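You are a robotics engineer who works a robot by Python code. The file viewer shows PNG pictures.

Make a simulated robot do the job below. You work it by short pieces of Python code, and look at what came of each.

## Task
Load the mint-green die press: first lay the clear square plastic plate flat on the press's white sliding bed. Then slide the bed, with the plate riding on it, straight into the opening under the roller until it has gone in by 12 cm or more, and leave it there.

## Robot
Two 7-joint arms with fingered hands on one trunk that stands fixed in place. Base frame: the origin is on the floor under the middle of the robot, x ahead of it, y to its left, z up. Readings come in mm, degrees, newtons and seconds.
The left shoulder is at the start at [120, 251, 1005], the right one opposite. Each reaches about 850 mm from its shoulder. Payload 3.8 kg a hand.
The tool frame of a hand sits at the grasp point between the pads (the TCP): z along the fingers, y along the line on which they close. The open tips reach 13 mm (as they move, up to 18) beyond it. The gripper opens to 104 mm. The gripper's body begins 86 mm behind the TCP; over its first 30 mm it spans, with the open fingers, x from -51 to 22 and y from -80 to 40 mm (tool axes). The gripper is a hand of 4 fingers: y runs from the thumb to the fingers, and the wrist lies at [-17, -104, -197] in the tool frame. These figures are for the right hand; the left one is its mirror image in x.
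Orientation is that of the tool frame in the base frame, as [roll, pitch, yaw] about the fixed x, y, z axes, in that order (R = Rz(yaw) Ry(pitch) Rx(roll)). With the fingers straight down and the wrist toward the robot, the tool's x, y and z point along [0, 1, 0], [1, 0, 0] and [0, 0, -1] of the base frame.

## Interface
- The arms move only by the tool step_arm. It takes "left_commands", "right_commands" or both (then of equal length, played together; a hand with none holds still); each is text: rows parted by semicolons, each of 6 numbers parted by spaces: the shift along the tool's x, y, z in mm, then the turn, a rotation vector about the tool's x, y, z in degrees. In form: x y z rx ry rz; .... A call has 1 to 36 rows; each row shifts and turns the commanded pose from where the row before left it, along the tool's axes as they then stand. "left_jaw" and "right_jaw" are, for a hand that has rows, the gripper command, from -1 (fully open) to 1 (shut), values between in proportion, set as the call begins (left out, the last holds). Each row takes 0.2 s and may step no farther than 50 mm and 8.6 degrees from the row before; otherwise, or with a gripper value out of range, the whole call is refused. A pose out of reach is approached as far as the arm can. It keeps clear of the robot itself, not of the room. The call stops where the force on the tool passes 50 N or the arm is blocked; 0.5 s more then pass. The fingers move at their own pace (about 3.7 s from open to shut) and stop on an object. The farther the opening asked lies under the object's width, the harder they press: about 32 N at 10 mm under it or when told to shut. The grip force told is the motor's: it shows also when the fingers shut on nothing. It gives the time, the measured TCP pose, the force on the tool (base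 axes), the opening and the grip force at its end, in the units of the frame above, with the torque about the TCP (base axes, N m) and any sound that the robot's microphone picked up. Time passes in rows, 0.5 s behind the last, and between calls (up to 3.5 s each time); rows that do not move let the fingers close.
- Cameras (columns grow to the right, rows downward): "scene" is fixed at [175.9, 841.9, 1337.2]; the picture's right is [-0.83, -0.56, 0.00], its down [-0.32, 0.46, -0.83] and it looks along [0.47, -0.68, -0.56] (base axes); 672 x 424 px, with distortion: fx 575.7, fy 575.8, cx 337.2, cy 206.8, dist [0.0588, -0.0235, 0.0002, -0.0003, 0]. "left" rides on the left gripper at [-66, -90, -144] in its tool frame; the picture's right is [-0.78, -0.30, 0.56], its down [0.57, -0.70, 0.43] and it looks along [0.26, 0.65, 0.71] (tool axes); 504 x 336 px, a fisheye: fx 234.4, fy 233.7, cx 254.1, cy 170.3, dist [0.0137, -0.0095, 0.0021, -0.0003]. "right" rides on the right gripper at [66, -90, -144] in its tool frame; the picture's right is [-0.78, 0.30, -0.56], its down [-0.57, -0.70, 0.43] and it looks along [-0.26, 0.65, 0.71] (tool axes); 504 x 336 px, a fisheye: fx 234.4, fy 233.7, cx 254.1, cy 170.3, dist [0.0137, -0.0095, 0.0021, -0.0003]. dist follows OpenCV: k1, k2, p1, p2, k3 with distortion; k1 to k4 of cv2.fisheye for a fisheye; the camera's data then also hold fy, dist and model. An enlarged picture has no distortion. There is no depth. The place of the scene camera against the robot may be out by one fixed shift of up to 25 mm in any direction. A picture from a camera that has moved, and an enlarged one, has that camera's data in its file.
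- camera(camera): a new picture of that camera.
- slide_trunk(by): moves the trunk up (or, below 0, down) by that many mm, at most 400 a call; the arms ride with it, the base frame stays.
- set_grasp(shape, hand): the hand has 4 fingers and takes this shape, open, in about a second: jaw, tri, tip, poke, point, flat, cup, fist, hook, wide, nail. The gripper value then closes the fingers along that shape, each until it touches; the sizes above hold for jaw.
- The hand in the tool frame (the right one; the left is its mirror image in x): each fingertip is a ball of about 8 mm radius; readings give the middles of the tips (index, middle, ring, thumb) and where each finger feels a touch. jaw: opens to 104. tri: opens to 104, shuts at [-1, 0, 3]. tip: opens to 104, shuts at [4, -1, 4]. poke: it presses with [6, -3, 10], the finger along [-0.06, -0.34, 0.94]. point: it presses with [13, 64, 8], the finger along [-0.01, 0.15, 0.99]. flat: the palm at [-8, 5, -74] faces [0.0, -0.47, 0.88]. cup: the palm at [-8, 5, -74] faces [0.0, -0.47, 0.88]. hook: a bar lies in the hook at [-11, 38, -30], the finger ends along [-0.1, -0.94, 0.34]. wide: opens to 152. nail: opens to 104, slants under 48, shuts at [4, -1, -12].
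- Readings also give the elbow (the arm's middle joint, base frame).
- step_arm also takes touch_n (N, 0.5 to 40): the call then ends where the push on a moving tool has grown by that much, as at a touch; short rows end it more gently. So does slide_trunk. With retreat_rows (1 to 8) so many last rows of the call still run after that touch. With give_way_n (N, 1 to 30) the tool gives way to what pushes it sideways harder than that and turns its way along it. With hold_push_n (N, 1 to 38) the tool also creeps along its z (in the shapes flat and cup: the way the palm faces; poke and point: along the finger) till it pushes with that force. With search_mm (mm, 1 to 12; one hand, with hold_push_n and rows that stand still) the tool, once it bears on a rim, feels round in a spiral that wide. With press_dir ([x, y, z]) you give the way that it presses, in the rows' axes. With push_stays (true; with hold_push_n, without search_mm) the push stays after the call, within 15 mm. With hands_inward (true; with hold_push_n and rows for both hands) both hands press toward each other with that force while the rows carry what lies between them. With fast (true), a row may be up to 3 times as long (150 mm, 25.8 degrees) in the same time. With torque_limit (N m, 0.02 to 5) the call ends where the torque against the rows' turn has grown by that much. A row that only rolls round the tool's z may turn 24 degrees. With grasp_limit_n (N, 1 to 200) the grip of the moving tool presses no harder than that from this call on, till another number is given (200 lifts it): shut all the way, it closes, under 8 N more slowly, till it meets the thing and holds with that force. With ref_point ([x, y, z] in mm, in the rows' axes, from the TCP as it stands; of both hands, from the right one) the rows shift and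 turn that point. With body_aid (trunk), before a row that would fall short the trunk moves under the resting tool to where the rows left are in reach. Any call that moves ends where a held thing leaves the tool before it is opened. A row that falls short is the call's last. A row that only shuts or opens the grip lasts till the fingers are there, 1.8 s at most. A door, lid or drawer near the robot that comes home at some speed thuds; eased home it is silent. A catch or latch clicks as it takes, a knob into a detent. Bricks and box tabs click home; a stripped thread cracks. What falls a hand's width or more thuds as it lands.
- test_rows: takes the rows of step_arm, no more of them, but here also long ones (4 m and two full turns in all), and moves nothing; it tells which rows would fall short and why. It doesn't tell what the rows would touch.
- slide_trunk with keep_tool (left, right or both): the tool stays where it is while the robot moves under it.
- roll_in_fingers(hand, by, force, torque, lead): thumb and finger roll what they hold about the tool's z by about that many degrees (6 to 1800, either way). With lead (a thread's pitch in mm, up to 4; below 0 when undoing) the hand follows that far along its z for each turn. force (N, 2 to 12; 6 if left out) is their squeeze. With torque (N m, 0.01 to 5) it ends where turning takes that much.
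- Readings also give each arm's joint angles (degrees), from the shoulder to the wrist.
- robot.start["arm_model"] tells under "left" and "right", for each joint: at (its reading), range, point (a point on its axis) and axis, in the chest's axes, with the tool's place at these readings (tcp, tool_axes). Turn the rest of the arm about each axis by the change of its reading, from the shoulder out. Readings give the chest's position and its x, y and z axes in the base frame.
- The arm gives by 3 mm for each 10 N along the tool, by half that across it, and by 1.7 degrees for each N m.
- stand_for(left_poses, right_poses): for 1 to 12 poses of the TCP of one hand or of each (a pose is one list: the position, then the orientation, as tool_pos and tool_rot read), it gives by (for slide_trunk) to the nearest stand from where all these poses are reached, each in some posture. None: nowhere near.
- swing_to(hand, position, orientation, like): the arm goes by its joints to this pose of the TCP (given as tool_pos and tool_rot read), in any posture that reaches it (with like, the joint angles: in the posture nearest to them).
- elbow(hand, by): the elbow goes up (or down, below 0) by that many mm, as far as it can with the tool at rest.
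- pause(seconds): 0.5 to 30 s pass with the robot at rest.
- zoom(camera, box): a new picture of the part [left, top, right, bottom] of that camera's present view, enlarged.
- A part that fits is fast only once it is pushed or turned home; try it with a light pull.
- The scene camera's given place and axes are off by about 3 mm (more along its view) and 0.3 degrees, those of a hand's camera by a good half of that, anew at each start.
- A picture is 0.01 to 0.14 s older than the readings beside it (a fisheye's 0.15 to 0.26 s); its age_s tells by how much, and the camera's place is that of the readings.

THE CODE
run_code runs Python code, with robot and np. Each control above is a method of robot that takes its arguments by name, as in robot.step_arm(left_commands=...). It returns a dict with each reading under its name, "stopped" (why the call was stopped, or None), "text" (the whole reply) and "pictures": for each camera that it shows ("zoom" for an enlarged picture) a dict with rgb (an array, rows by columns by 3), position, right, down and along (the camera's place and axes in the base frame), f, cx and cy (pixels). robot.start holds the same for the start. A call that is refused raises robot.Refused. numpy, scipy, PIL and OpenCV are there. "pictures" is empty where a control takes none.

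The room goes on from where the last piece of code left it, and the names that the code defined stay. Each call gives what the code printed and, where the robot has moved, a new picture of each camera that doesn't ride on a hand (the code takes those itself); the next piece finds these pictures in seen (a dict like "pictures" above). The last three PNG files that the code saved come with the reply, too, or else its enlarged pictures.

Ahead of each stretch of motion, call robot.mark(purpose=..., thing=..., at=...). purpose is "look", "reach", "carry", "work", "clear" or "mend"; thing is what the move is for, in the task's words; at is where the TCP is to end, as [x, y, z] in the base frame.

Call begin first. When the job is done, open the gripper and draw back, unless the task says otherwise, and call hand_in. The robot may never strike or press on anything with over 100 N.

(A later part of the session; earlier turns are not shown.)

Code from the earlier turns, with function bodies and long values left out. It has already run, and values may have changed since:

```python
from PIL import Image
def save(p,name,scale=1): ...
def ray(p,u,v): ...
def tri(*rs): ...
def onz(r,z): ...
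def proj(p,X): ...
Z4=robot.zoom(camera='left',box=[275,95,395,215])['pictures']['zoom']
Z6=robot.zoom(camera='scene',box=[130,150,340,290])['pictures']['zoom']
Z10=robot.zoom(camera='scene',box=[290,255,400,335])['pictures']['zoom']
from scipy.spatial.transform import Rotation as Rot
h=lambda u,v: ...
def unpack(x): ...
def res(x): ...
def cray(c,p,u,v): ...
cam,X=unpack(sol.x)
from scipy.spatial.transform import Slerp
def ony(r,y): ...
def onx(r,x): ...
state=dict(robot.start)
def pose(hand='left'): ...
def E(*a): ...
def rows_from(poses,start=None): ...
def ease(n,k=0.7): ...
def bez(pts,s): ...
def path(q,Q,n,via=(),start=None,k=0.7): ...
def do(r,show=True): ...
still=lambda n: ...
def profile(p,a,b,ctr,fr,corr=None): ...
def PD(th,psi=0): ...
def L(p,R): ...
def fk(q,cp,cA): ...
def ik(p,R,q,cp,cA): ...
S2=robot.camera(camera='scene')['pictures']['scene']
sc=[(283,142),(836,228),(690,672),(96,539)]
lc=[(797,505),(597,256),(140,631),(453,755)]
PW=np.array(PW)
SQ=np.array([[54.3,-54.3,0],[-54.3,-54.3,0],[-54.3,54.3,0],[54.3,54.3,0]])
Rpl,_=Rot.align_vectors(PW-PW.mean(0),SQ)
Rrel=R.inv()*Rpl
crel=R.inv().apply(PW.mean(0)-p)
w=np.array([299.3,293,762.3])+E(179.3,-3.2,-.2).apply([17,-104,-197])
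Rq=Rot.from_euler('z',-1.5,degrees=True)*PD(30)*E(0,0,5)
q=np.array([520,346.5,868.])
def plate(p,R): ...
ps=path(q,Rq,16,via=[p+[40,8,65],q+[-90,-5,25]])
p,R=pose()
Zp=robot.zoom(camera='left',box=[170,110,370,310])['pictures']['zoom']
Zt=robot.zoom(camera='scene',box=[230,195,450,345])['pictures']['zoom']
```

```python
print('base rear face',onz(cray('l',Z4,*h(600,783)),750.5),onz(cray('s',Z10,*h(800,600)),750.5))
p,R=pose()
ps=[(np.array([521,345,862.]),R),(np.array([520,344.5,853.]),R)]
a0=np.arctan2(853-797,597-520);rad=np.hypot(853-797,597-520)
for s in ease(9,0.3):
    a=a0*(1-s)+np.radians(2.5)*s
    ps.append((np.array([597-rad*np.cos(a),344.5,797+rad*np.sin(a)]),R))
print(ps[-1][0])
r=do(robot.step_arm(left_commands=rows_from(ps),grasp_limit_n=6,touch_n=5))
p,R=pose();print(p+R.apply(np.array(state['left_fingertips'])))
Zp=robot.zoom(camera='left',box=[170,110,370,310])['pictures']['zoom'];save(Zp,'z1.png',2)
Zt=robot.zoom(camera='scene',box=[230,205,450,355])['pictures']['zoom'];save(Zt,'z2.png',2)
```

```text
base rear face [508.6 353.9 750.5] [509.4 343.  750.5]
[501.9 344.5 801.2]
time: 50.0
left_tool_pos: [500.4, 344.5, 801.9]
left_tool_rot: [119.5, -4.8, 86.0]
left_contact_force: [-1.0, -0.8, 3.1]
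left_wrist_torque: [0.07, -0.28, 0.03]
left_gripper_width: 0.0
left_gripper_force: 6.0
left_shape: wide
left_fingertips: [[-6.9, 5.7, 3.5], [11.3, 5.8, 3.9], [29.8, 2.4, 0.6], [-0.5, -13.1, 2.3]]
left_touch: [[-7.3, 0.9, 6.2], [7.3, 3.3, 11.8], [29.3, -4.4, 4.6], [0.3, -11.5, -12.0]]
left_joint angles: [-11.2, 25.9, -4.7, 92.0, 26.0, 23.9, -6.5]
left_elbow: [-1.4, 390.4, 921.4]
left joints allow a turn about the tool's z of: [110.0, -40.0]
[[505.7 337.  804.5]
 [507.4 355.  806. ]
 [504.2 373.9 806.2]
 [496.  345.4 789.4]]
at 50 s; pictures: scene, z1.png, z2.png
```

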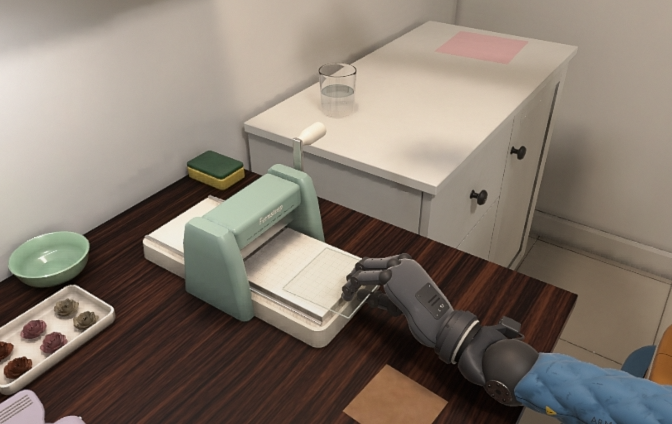

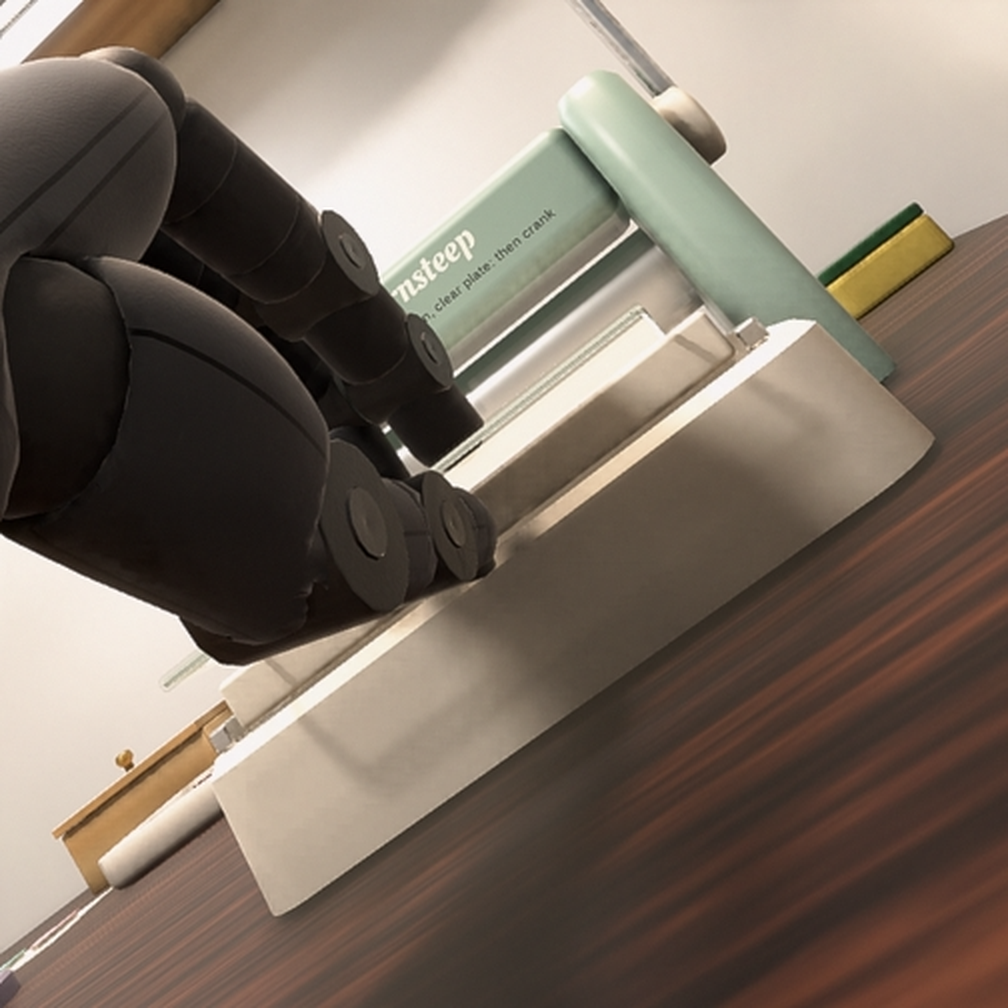

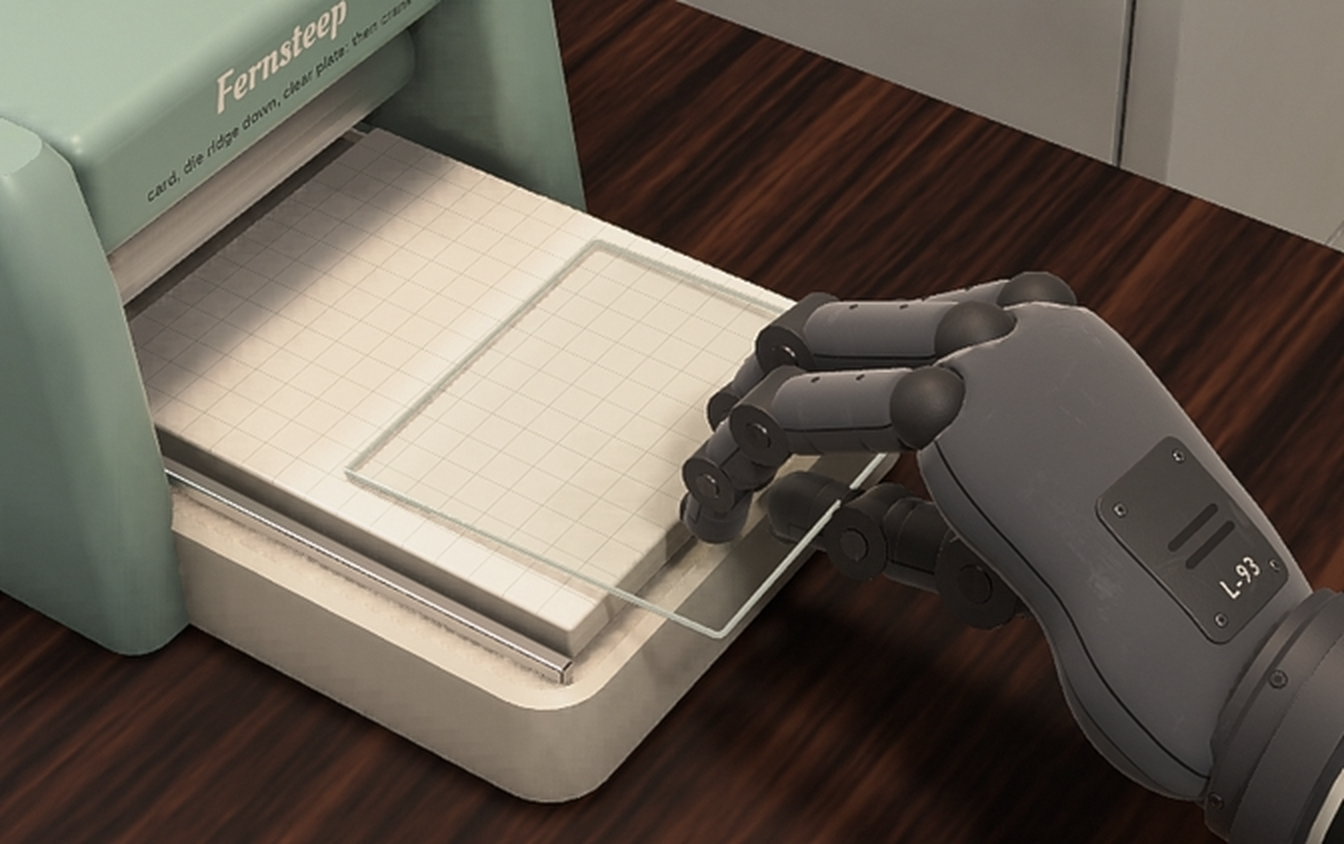

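```python
C4=np.array([onz(cray('s',Zt,*h(*uv)),796.3) for uv in ((597,239),(344,473),(722,639))]);print(C4)
assert (C4[0,0]+C4[2,0])/2>530
p,R=pose()
q=p+[-22,0,-1]
robot.mark(purpose='clear',thing='clear square plastic plate',at=q.round().tolist())
ps=[(p,R)]*4+path(q,Rot.from_euler('y',3,degrees=True)*R,4)
r=do(robot.step_arm(left_commands=rows_from(ps),left_jaw=0.62))
p,R=pose();print(p+R.apply(np.array(state['left_fingertips'])))
Zp=robot.zoom(camera='left',box=[170,110,370,310])['pictures']['zoom'];save(Zp,'z1.png',2)
Zt=robot.zoom(camera='scene',box=[230,205,450,355])['pictures']['zoom'];save(Zt,'z2.png',2)
```

```text
[[596.4 293.6 796.3]
 [594.7 403.3 796.3]
 [487.5 398.4 796.3]]
time: 53.1
left_tool_pos: [479.4, 345.9, 802.1]
left_tool_rot: [123.1, -4.4, 85.7]
left_contact_force: [-0.7, 0.0, 0.2]
left_wrist_torque: [0.0, -0.03, 0.02]
left_gripper_width: 26.9
left_gripper_force: 0.0
left_shape: wide
left_fingertips: [[-9.2, 22.8, 3.7], [11.3, 22.4, 4.2], [31.5, 22.3, 1.2], [-0.1, -22.7, 2.8]]
left_joint angles: [-15.9, 25.8, -2.3, 97.3, 26.8, 19.2, -7.2]
left_elbow: [-23.9, 390.1, 928.0]
left joints allow a turn about the tool's z of: [100.0, -30.0]
[[494.1 334.3 818.4]
 [495.9 354.7 819.4]
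 [494.8 374.9 822.5]
 [469.5 348.1 781.6]]
at 53 s; pictures: scene, z1.png, z2.png
```

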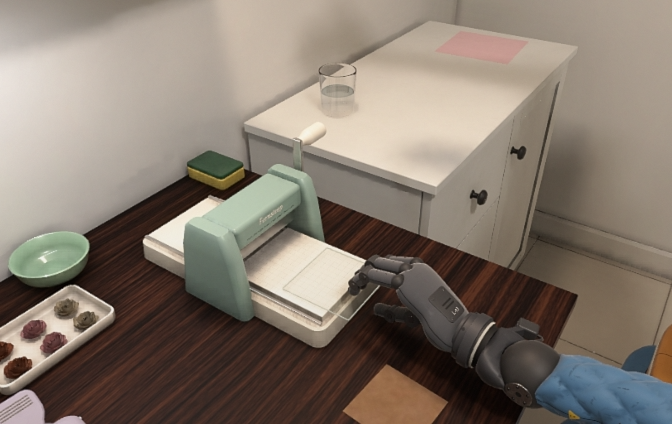

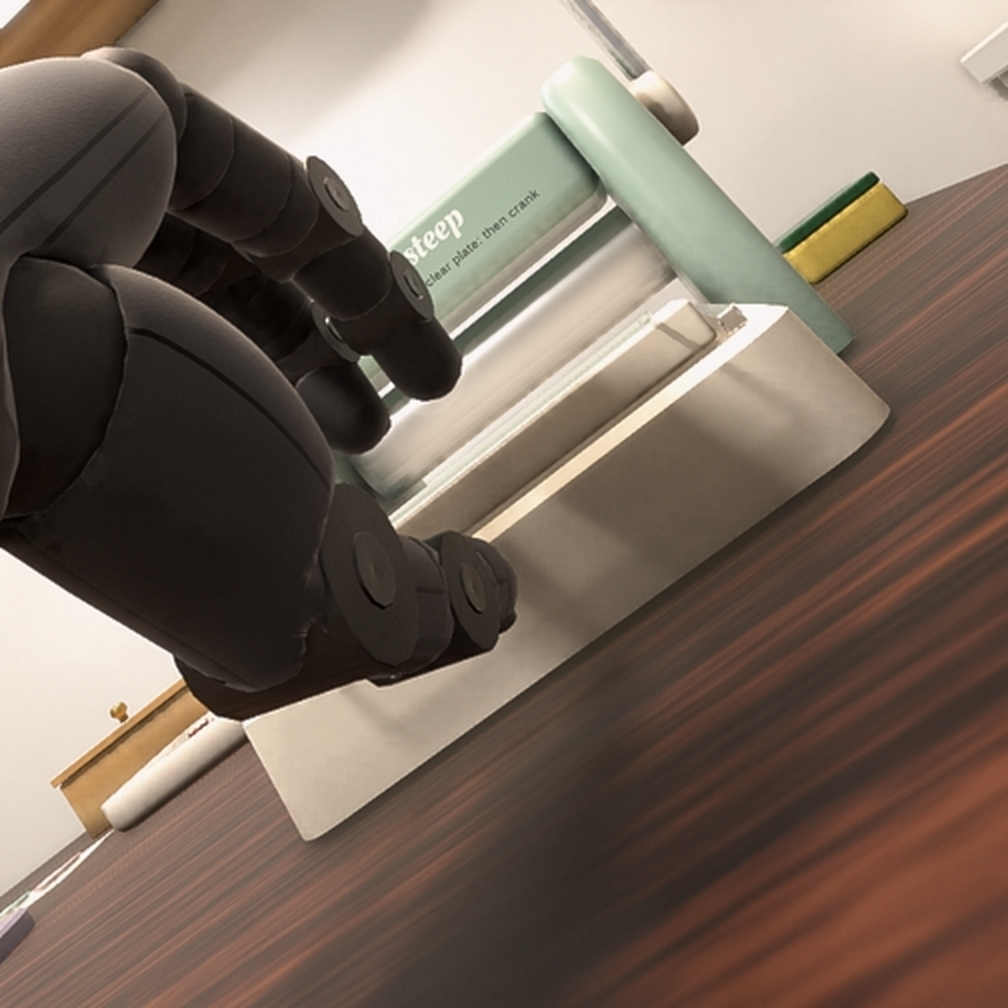

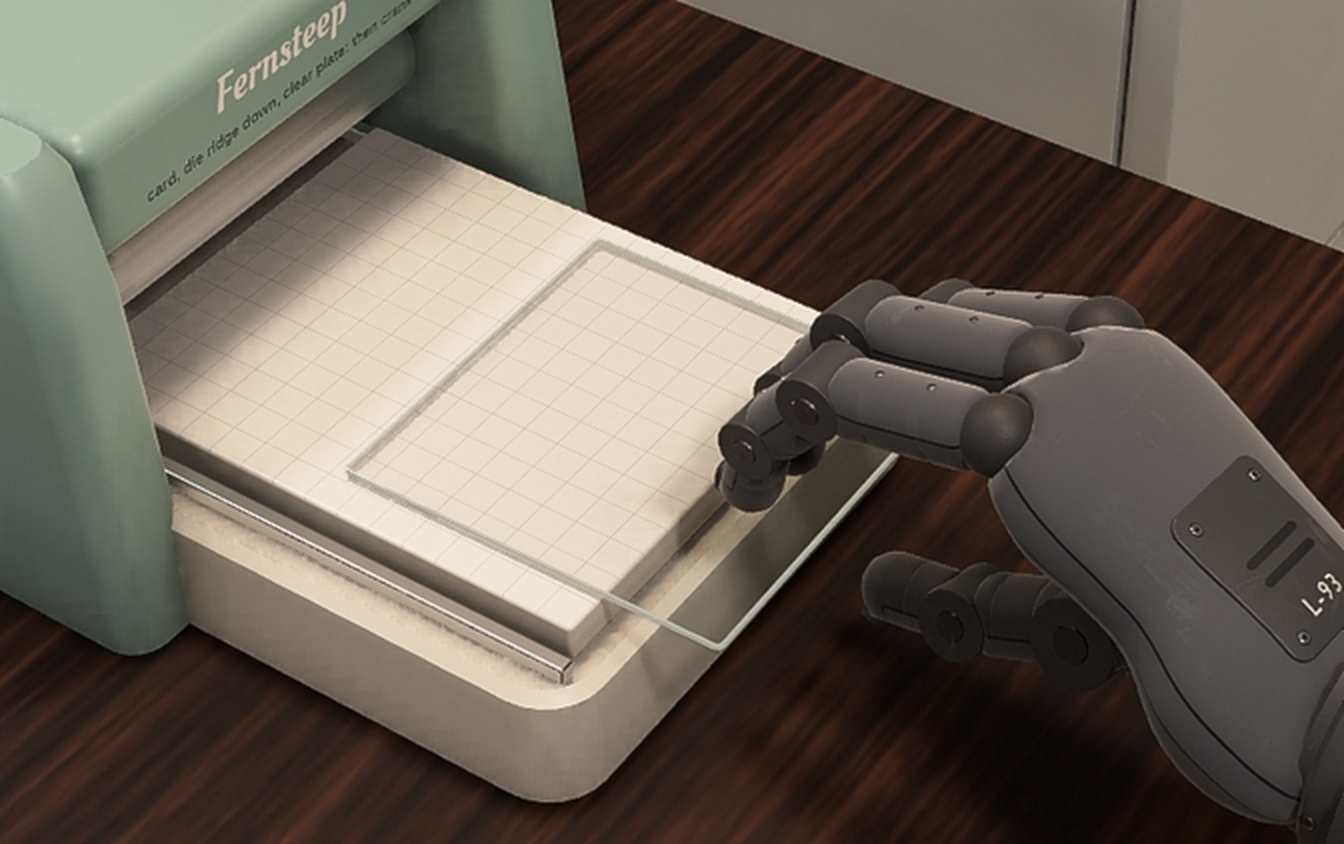

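```python
C4=np.array([onz(cray('s',Zt,*h(*uv)),796.3) for uv in ((598,239),(345,474),(721,651))]);print(C4)
p,R=pose();Q=PD(76)
q=np.array([533,358,814])-Q.apply([10.8,84.5,-13]);print(q)
n=17
pos=[bez([p,p+[0,0,28],q+[4,0,40],q],s) for s in ease(n,0.4)]
sl=Slerp([0,1],Rot.concatenate([R,Q]));rs=list(ease(n-3,0.6))+[1]*3
ps=[(a,sl(min(1,s))) for a,s in zip(pos,rs)]
oz=lambda w:np.interp(w,[0,70,104,116,152],[4,4.4,3.5,0.5,-13])
for rate in (28,45):
    print(rate,[(round((a+b.apply([0,min(152,27+rate*(.2*(i+1)+.2))/2+8,oz(27+rate*.2*(i+1))]))[2]),round((a+b.apply([0,-min(152,27+rate*(.2*(i+1)+.2))/2-8,oz(27+rate*.2*(i+1))-1]))[2])) for i,(a,b) in enumerate(ps)])
print(robot.test_rows(left_commands=rows_from(ps))['text'])
```

```text
[[596.2 293.5 796.3]
 [594.3 403.5 796.3]
 [485.6 401.7 796.3]]
[454.2 347.2 780.9]
28 [(825, 781), (830, 783), (834, 784), (837, 786), (840, 788), (841, 789), (840, 790), (838, 790), (835, 790), (831, 789), (826, 788), (820, 785), (814, 782), (808, 778), (805, 774), (802, 770), (800, 766)]
45 [(828, 778), (834, 779), (839, 779), (843, 780), (847, 781), (848, 782), (848, 783), (847, 783), (845, 784), (842, 785), (840, 787), (837, 788), (833, 789), (829, 789), (823, 784), (818, 779), (814, 774)]
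every row is in reach
left fingertips at the last pose, as now bent (base frame): [[476.0, 337.0, 781.0], [476.0, 357.0, 781.0], [476.0, 377.0, 784.0], [432.0, 346.0, 771.0]]
at 53 s; pictures: scene
```

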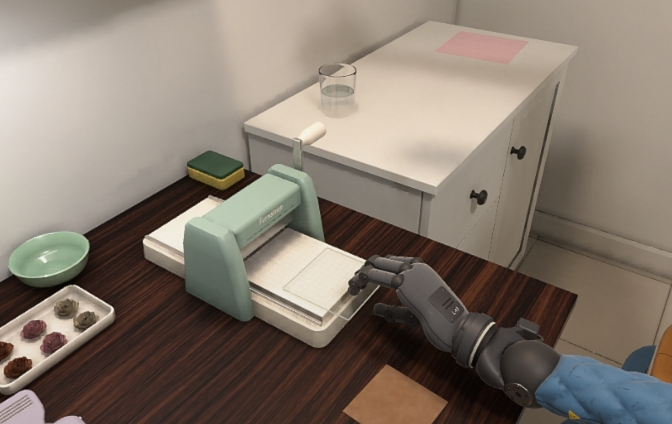

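```python
n=19
pos=[bez([p,p+[0,0,30],q+[4,0,42],q],s) for s in ease(n,0.4)]
rs=list(ease(n-3,0.6))+[1]*3
ps=[(a,sl(min(1,s))) for a,s in zip(pos,rs)]
robot.mark(purpose='reach',thing='clear square plastic plate',at=(q+[0,0,-10]).round().tolist())
r=do(robot.step_arm(left_commands=rows_from(ps),left_jaw=-1),False)
p,R=pose();W=p+R.apply(np.array(state['left_fingertips']));print(W,r['stopped'])
assert r['stopped'] is None and W[1,2]>808 and W[0,0]>524
d=W[:2,2].min()-804
ps=[(p+[0,0,-z],R) for z in (d*.35,d*.7,d-1.5,d-.5,d+.5,d+1.5,d+2.5)]
r=do(robot.step_arm(left_commands=rows_from(ps),touch_n=2))
p,R=pose();print(p+R.apply(np.array(state['left_fingertips'])))
print([None if t is None else p+R.apply(t) for t in r.get('left_touch',[])])
Zt=robot.zoom(camera='scene',box=[230,205,450,355])['pictures']['zoom'];save(Zt,'z2.png',2)
```

```text
[[529.8 329.8 812.4]
 [531.3 355.5 811.8]
 [532.1 381.8 814.6]
 [368.8 345.1 773.2]] None
time: 59.2
left_tool_pos: [454.0, 345.0, 772.4]
left_tool_rot: [165.8, 0.1, 90.3]
left_contact_force: [0.0, -0.9, 0.4]
left_wrist_torque: [0.0, -0.05, -0.01]
left_gripper_width: 151.2
left_gripper_force: 0.0
left_shape: wide
left_fingertips: [[-14.9, 81.9, -14.8], [10.9, 84.5, -13.5], [36.8, 84.7, -15.5], [0.7, -83.9, -14.2]]
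left_touch: [-, [11.1, 81.7, -7.8], -, -]
left_joint angles: [-8.9, 15.0, 10.0, 114.7, 19.7, -51.3, -3.0]
left_elbow: [6.4, 336.9, 901.9]
left joints allow a turn about the tool's z of: [260.0, -20.0]
stopped in row 7 (left hand): the force on the tool changed by as much as was asked; the commanded pose now lies on the row's line, as far along as the tool got
[[529.8 330.6 806.9]
 [532.5 356.4 806.2]
 [532.1 382.3 808.1]
 [369.2 345.2 765.6]]
[None, array([531.2, 356.6, 800. ]), None, None]
at 59 s; pictures: scene, z2.png
```

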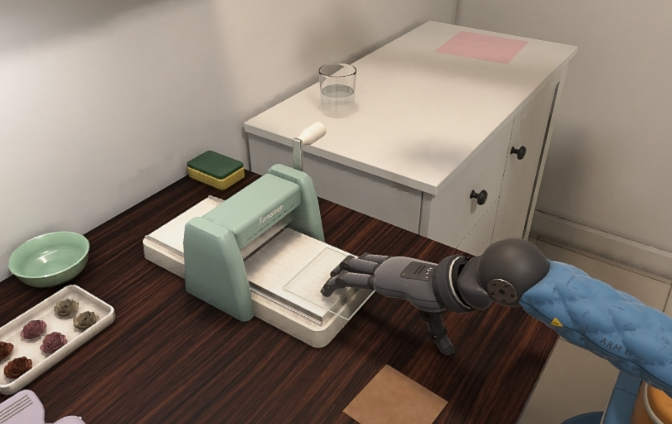

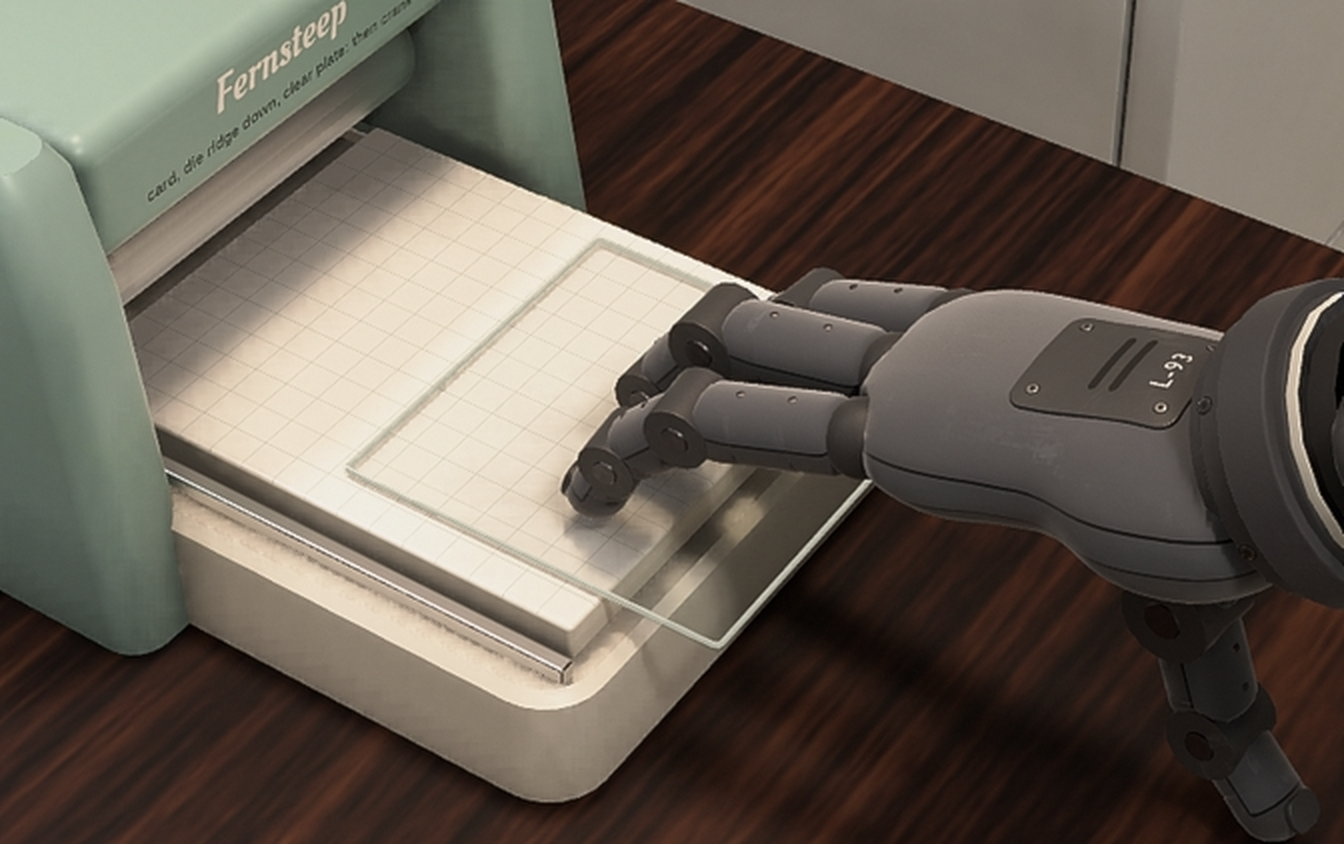

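```python
p,R=pose();pstart=p.copy()
robot.mark(purpose='carry',thing='clear square plastic plate',at=(p+[56,1.5,-1]).round().tolist())
ps=[(p+[0,0,-.6],R),(p+[0.5,0,-1],R)]
ps+=path(p+[20,0.5,-1],R,5,start=ps[-1],k=0.3)
r=do(robot.step_arm(left_commands=rows_from(ps),hold_push_n=2,press_dir=R.inv().apply([0,0,-1]).tolist()))
p,R=pose();print(p+R.apply(np.array(state['left_fingertips'])))
Zt=robot.zoom(camera='scene',box=[230,205,450,355])['pictures']['zoom'];save(Zt,'z2.png',2)
```

```text
time: 61.1
left_tool_pos: [473.0, 345.7, 771.9]
left_tool_rot: [165.7, 0.1, 90.2]
left_contact_force: [-0.3, -0.4, 2.2]
left_wrist_torque: [0.01, -0.22, -0.01]
left_gripper_width: 150.7
left_gripper_force: 0.0
left_shape: wide
left_fingertips: [[-14.4, 83.0, -14.7], [10.9, 84.5, -13.5], [36.8, 84.7, -15.5], [0.7, -83.9, -14.2]]
left_touch: [[-14.8, 80.7, -7.4], [11.4, 82.8, -7.0], -, -]
left_joint angles: [-5.3, 15.2, 9.1, 111.4, 19.4, -51.4, -3.1]
left_elbow: [22.7, 341.7, 898.2]
left joints allow a turn about the tool's z of: [220.0, -20.0]
[[549.8 331.6 806.7]
 [551.5 356.9 805.8]
 [551.1 382.8 807.8]
 [388.2 346.1 764.9]]
at 61 s; pictures: scene, z2.png
```

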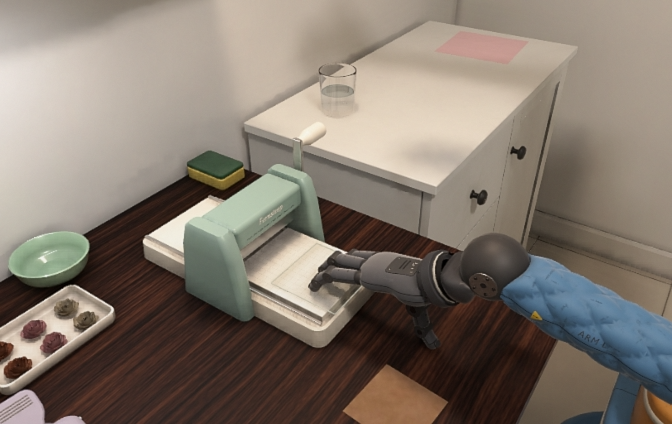

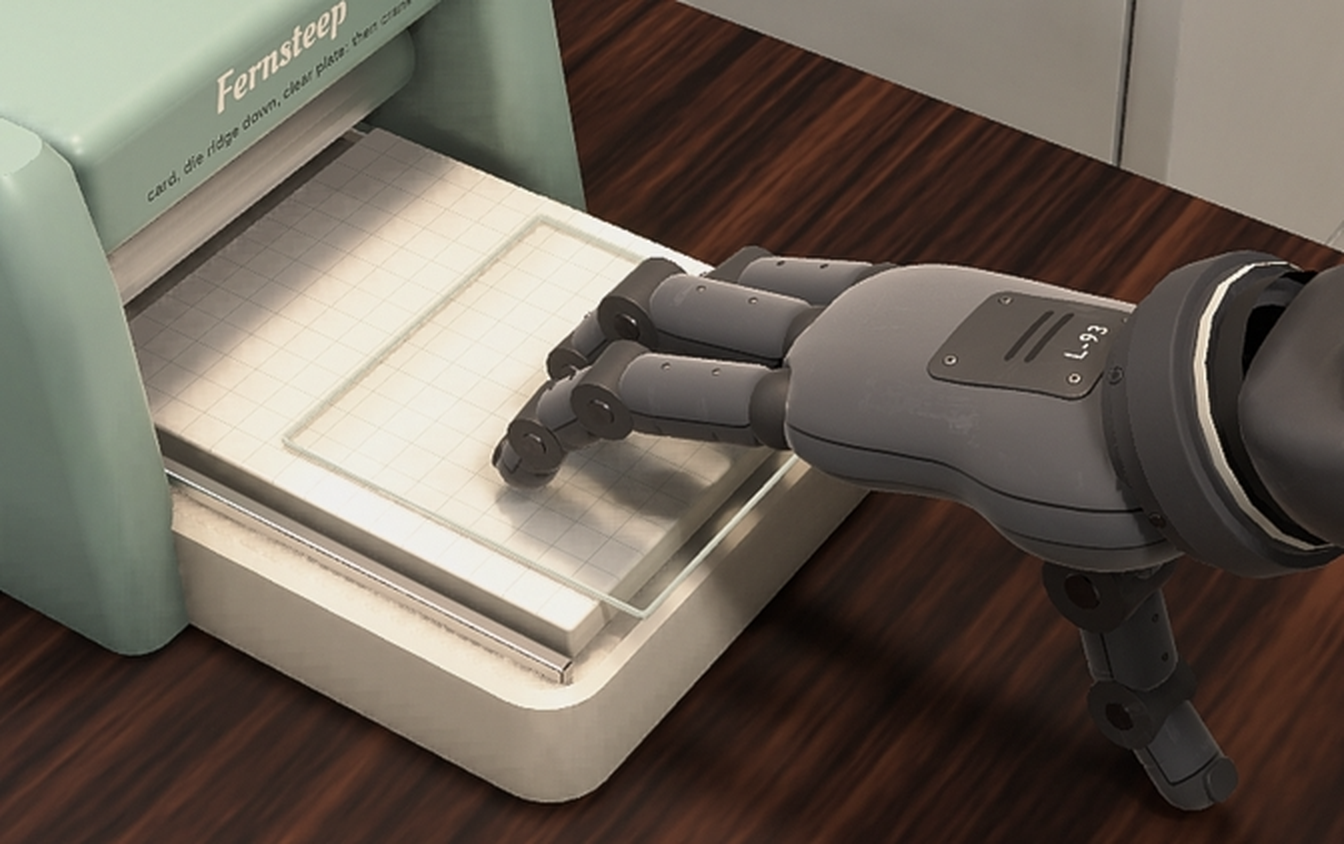

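```python
C4=np.array([onz(cray('s',Zt,*h(*uv)),796.3) for uv in ((539,214),(281,442),(642,615))]);print(C4)
pc=(C4[0]+C4[2])/2;d=np.array([598,350,796.3])-pc;print(d)
p,R=pose();Rz=Rot.from_euler('z',-0.9,degrees=True)
q=pc+d+Rz.apply(p-pc)
robot.mark(purpose='carry',thing='clear square plastic plate',at=q.round().tolist())
r=do(robot.step_arm(left_commands=rows_from(path(q,Rz*R,8,k=0.5)),hold_push_n=2,press_dir=R.inv().apply([0,0,-1]).tolist()))
p,R=pose();print(p+R.apply(np.array(state['left_fingertips'])))
Zt=robot.zoom(camera='scene',box=[230,205,450,355])['pictures']['zoom'];save(Zt,'z2.png',2)
Zp=robot.zoom(camera='left',box=[170,90,390,310])['pictures']['zoom'];save(Zp,'z1.png',2)
```

```text
[[615.7 293.5 796.3]
 [614.7 403.2 796.3]
 [507.1 402.4 796.3]]
[36.6  2.1  0. ]
time: 63.2
left_tool_pos: [510.4, 349.3, 770.3]
left_tool_rot: [165.8, -0.1, 89.2]
left_contact_force: [-0.6, 0.0, 2.5]
left_wrist_torque: [0.01, -0.17, 0.0]
left_gripper_width: 151.0
left_gripper_force: 0.1
left_shape: wide
left_fingertips: [[-15.2, 82.3, -15.3], [10.9, 84.5, -13.5], [36.8, 84.7, -15.5], [0.7, -83.9, -14.2]]
left_touch: [-, [10.9, 84.3, -7.4], -, -]
left_joint angles: [1.5, 16.6, 7.1, 104.8, 20.5, -51.4, -4.1]
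left_elbow: [60.7, 347.1, 900.5]
left joints allow a turn about the tool's z of: [200.0, -30.0]
[[586.2 333.  805.3]
 [589.2 359.  804.1]
 [589.2 384.9 806.2]
 [425.6 351.2 763.5]]
at 63 s; pictures: scene, z2.png, z1.png
```

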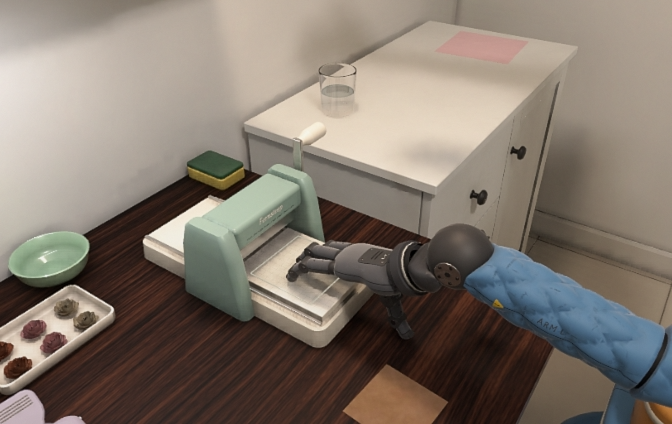

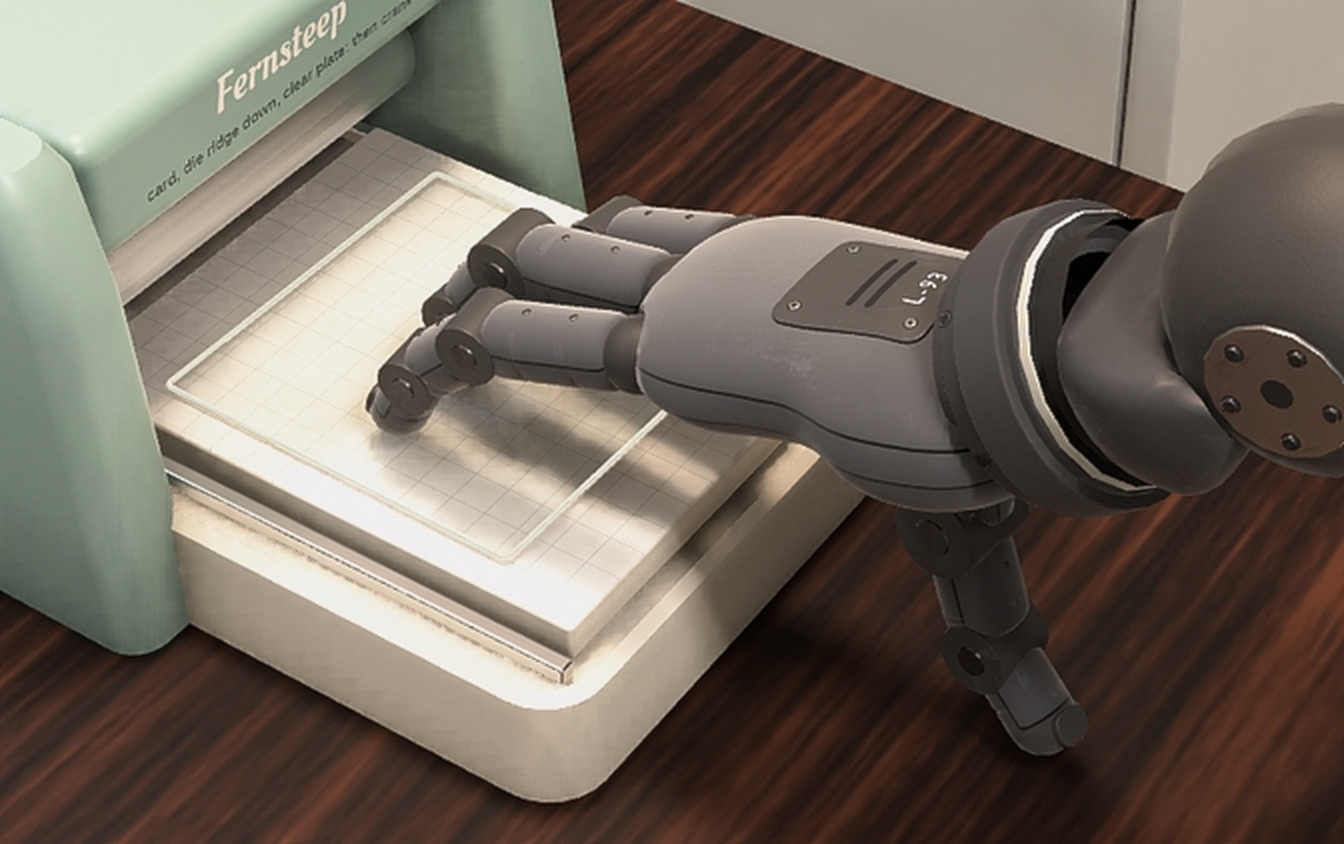

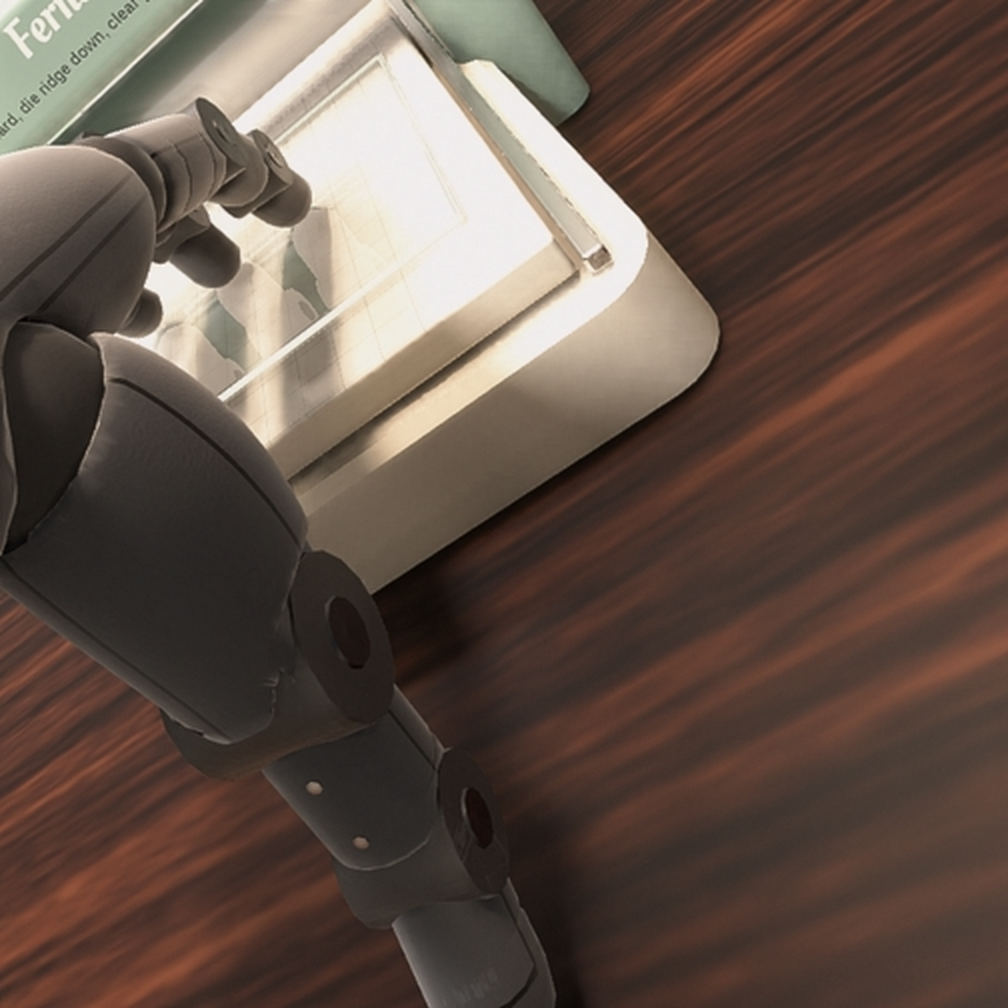

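```python
C5=np.array([onz(cray('s',Zt,*h(*uv)),796.3) for uv in ((437,171),(164,385),(507,567))]);print(C5)
p,R=pose();Q=PD(84)
q=np.array([503,350,797.5])-Q.apply([10.9,84.5,-13.5])
ps=path(q,Q,10,via=[p+[0,0,30],q+[-8,0,45]],k=0.6)
print([(a+b.apply([10.9,84.5,-13.5]))[[0,2]].round().tolist() for a,b in ps])
print(robot.test_rows(left_commands=rows_from(ps+path(q+[148,0,0],Q,4,start=ps[-1])))['text'])
robot.mark(purpose='reach',thing="press's white sliding bed",at=q.round().tolist())
r=do(robot.step_arm(left_commands=rows_from(ps)))
p,R=pose();print(p+R.apply(np.array(state['left_fingertips'])))
Zt=robot.zoom(camera='scene',box=[230,205,450,355])['pictures']['zoom'];save(Zt,'z2.png',2)
Zp=robot.zoom(camera='left',box=[170,70,310,210])['pictures']['zoom'];save(Zp,'z1.png',2)
```

```text
[[650.2 293.6 796.3]
 [652.9 403.3 796.3]
 [542.4 407.2 796.3]]
[[589.0, 808.0], [584.0, 815.0], [575.0, 821.0], [561.0, 826.0], [543.0, 829.0], [526.0, 828.0], [513.0, 823.0], [505.0, 815.0], [502.0, 805.0], [503.0, 798.0]]
every row is in reach
left fingertips at the last pose, as now bent (base frame): [[650.0, 324.0, 798.0], [651.0, 350.0, 796.0], [651.0, 376.0, 799.0], [484.0, 340.0, 781.0]]
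time: 65.6
left_tool_pos: [420.1, 338.9, 775.3]
left_tool_rot: [174.3, 0.2, 89.9]
left_contact_force: [0.0, -1.2, -0.1]
left_wrist_torque: [-0.02, -0.03, 0.01]
left_gripper_width: 150.6
left_gripper_force: 0.0
left_shape: wide
left_fingertips: [[-15.2, 82.3, -15.3], [10.9, 84.5, -13.5], [36.8, 84.7, -15.5], [0.7, -83.9, -14.2]]
left_joint angles: [-10.0, 16.9, 9.5, 120.2, 19.3, -63.8, 0.5]
left_elbow: [1.8, 349.2, 904.2]
left joints allow a turn about the tool's z of: [220.0, -30.0]
[[500.4 323.6 798.8]
 [502.9 349.7 797.1]
 [502.9 375.6 799. ]
 [335.2 339.8 781.1]]
at 66 s; pictures: scene, z2.png, z1.png
```

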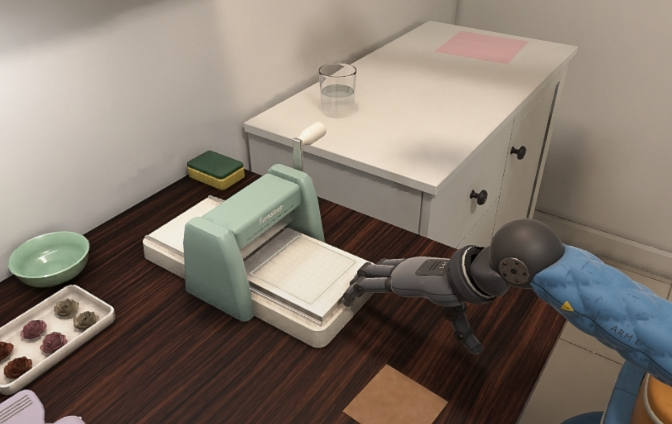

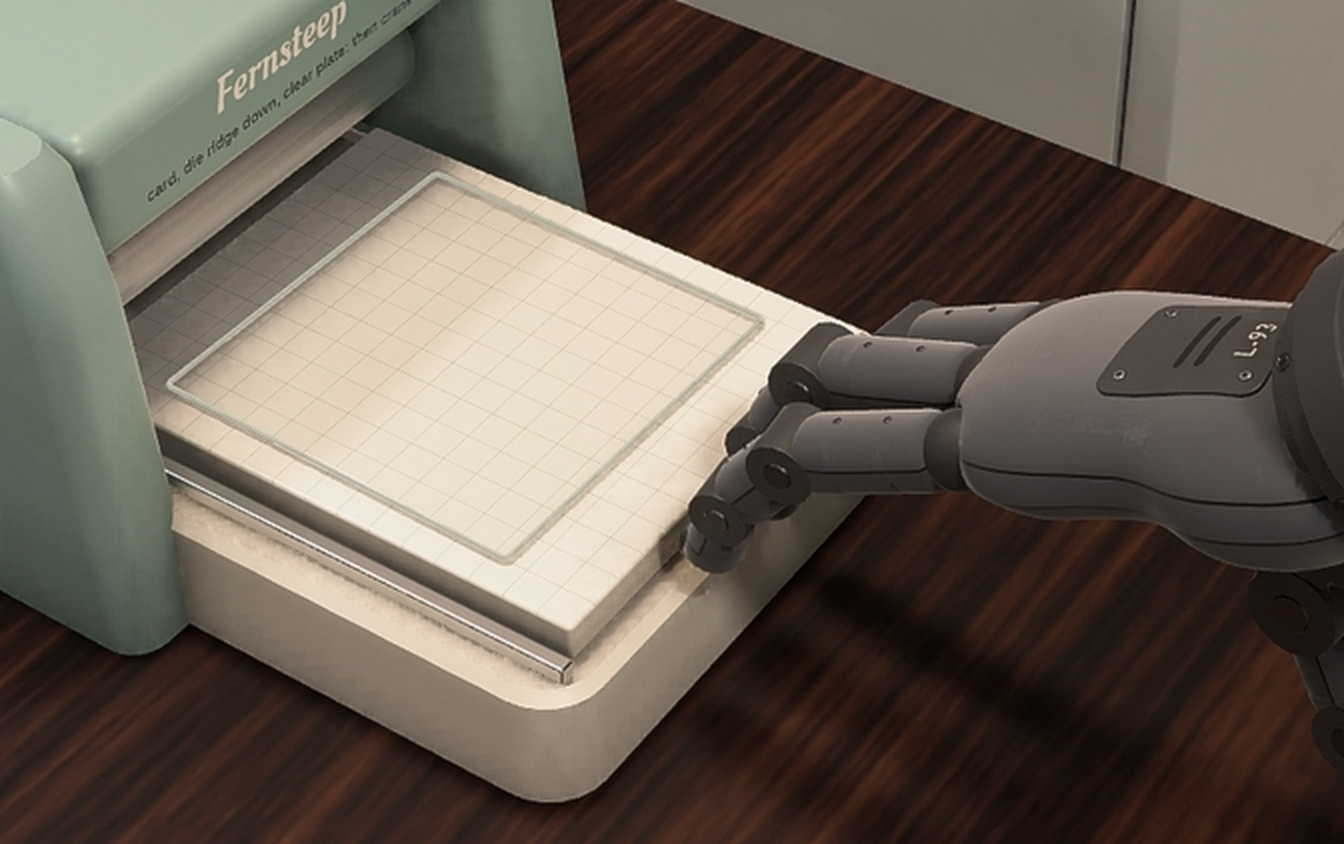

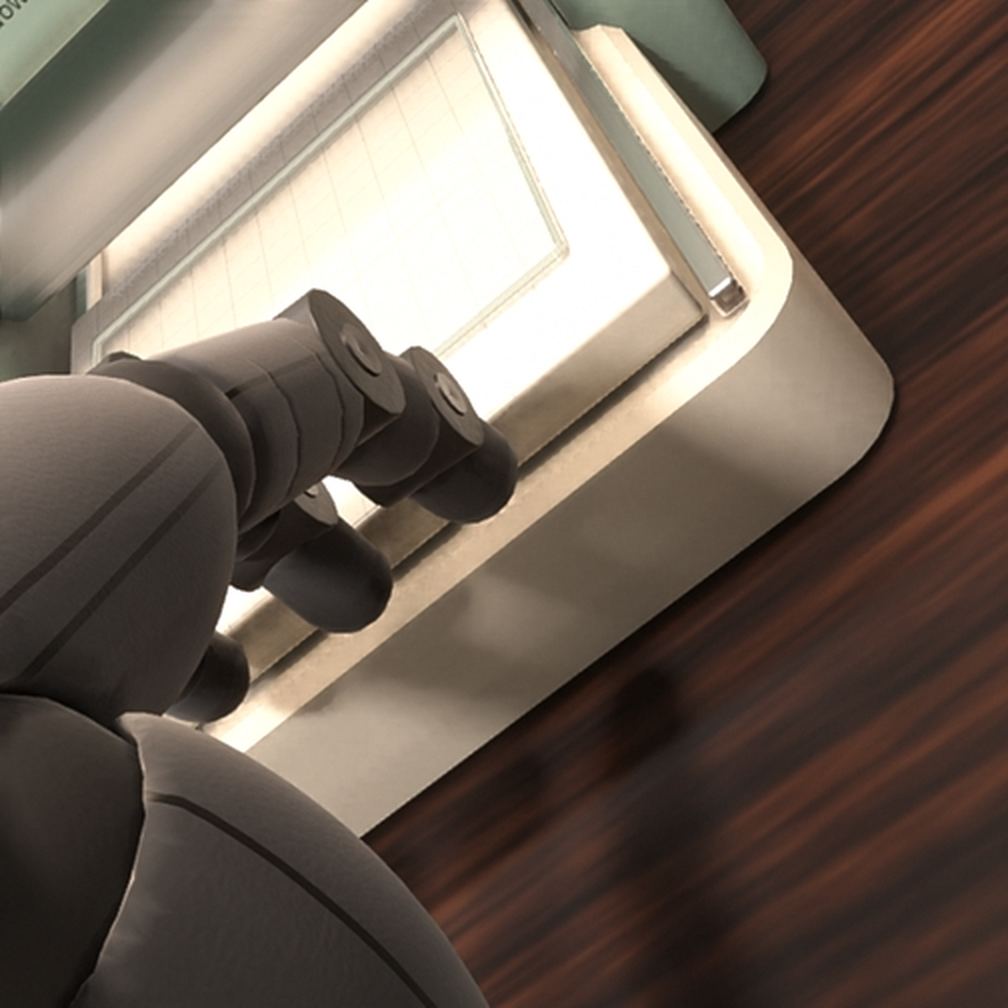

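```python
p,R=pose();pp0=p.copy()
robot.mark(purpose='work',thing="press's white sliding bed",at=(p+[143,0,-1]).round().tolist())
ps=[(p+[x,0,-1],R) for x in (2.5,6,10,14.5,19,23.5,28)]
r=do(robot.step_arm(left_commands=rows_from(ps),touch_n=12))
p,R=pose();print(p+R.apply(np.array(state['left_fingertips'])))
print([None if t is None else p+R.apply(t) for t in r.get('left_touch',[])])
Zt=robot.zoom(camera='scene',box=[230,205,450,355])['pictures']['zoom'];save(Zt,'z2.png',2)
```

```text
time: 67.2
left_tool_pos: [430.1, 338.6, 776.7]
left_tool_rot: [174.3, 0.2, 89.9]
left_contact_force: [-5.2, 1.1, 0.8]
left_wrist_torque: [-0.02, -0.14, 0.01]
left_gripper_width: 150.6
left_gripper_force: 0.0
left_shape: wide
left_fingertips: [[-14.5, 82.4, -14.4], [10.9, 82.3, -13.3], [37.4, 84.3, -17.2], [0.7, -83.9, -14.2]]
left_touch: [[-11.1, 91.0, -8.6], [11.1, 90.3, -10.6], -, -]
left_joint angles: [-8.2, 17.0, 8.9, 118.7, 19.1, -63.9, 0.6]
left_elbow: [11.0, 351.0, 902.1]
left joints allow a turn about the tool's z of: [220.0, -30.0]
stopped in row 5 (left hand): the force on the tool changed by as much as was asked; the commanded pose now lies on the row's line, as far along as the tool got
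[[510.6 324.  799.3]
 [510.7 349.4 798.1]
 [512.3 375.9 802.1]
 [345.2 339.5 782.5]]
[array([519.8, 327.4, 794.3]), array([518.9, 349.6, 796.2]), None, None]
at 67 s; pictures: scene, z2.png
```

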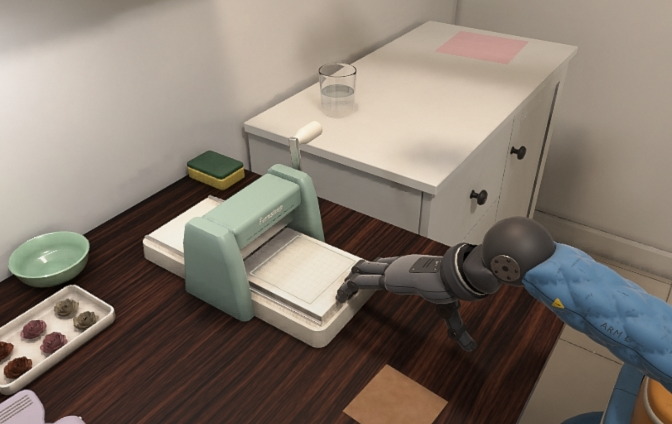

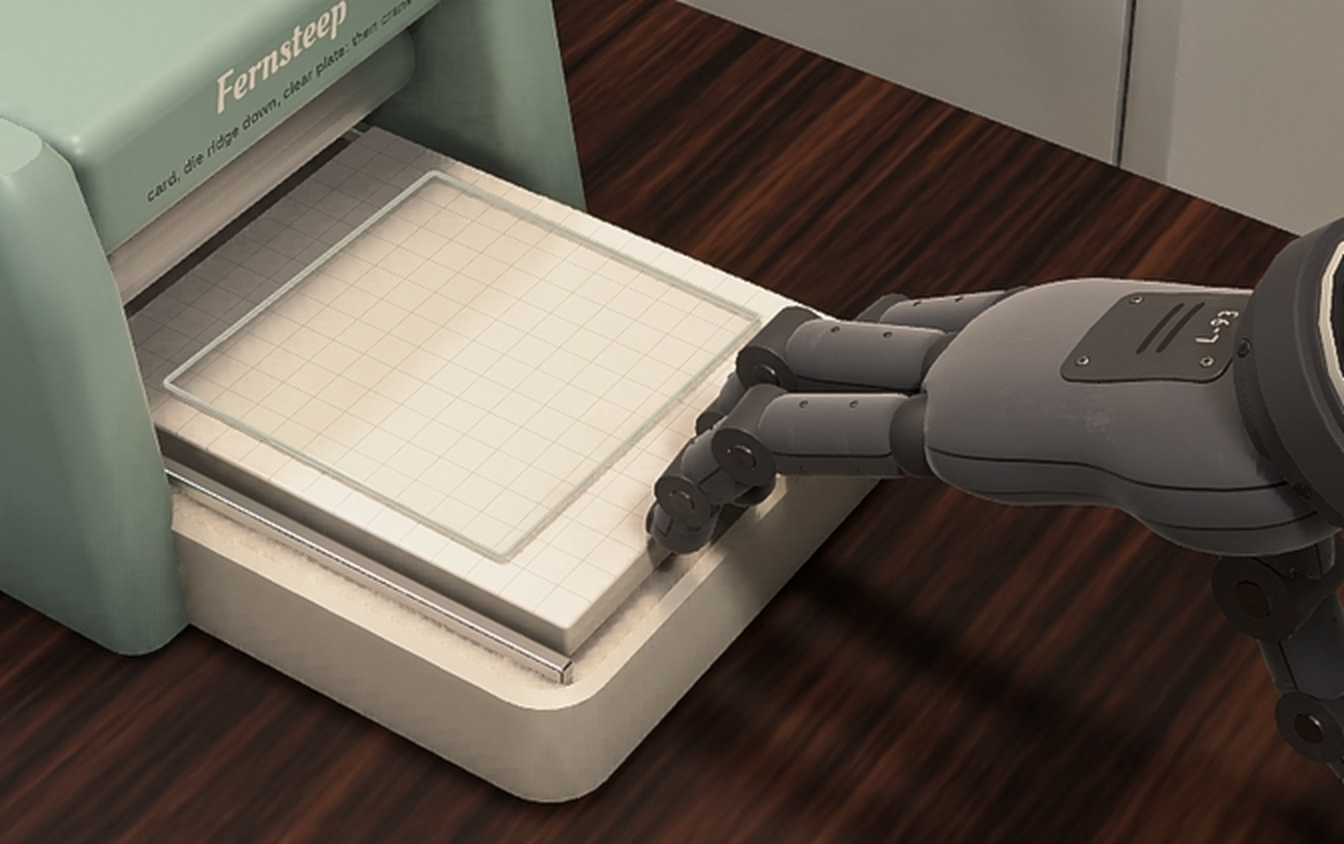

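```python
Zk=robot.zoom(camera='scene',box=[130,150,340,290])['pictures']['zoom']
Image.fromarray(np.vstack([Z6['rgb'],Zk['rgb']])).save('z1.png')
S3=robot.camera(camera='scene')['pictures']['scene']
Image.fromarray(np.hstack([S2['rgb'][110:190,270:350],S3['rgb'][110:190,270:350]])).resize((1280,640),Image.LANCZOS).save('z2.png')
Zp=robot.zoom(camera='left',box=[180,100,280,190])['pictures']['zoom'];save(Zp,'z3.png',2)
```

```text
at 67 s; pictures: z1.png, z2.png, z3.png
```

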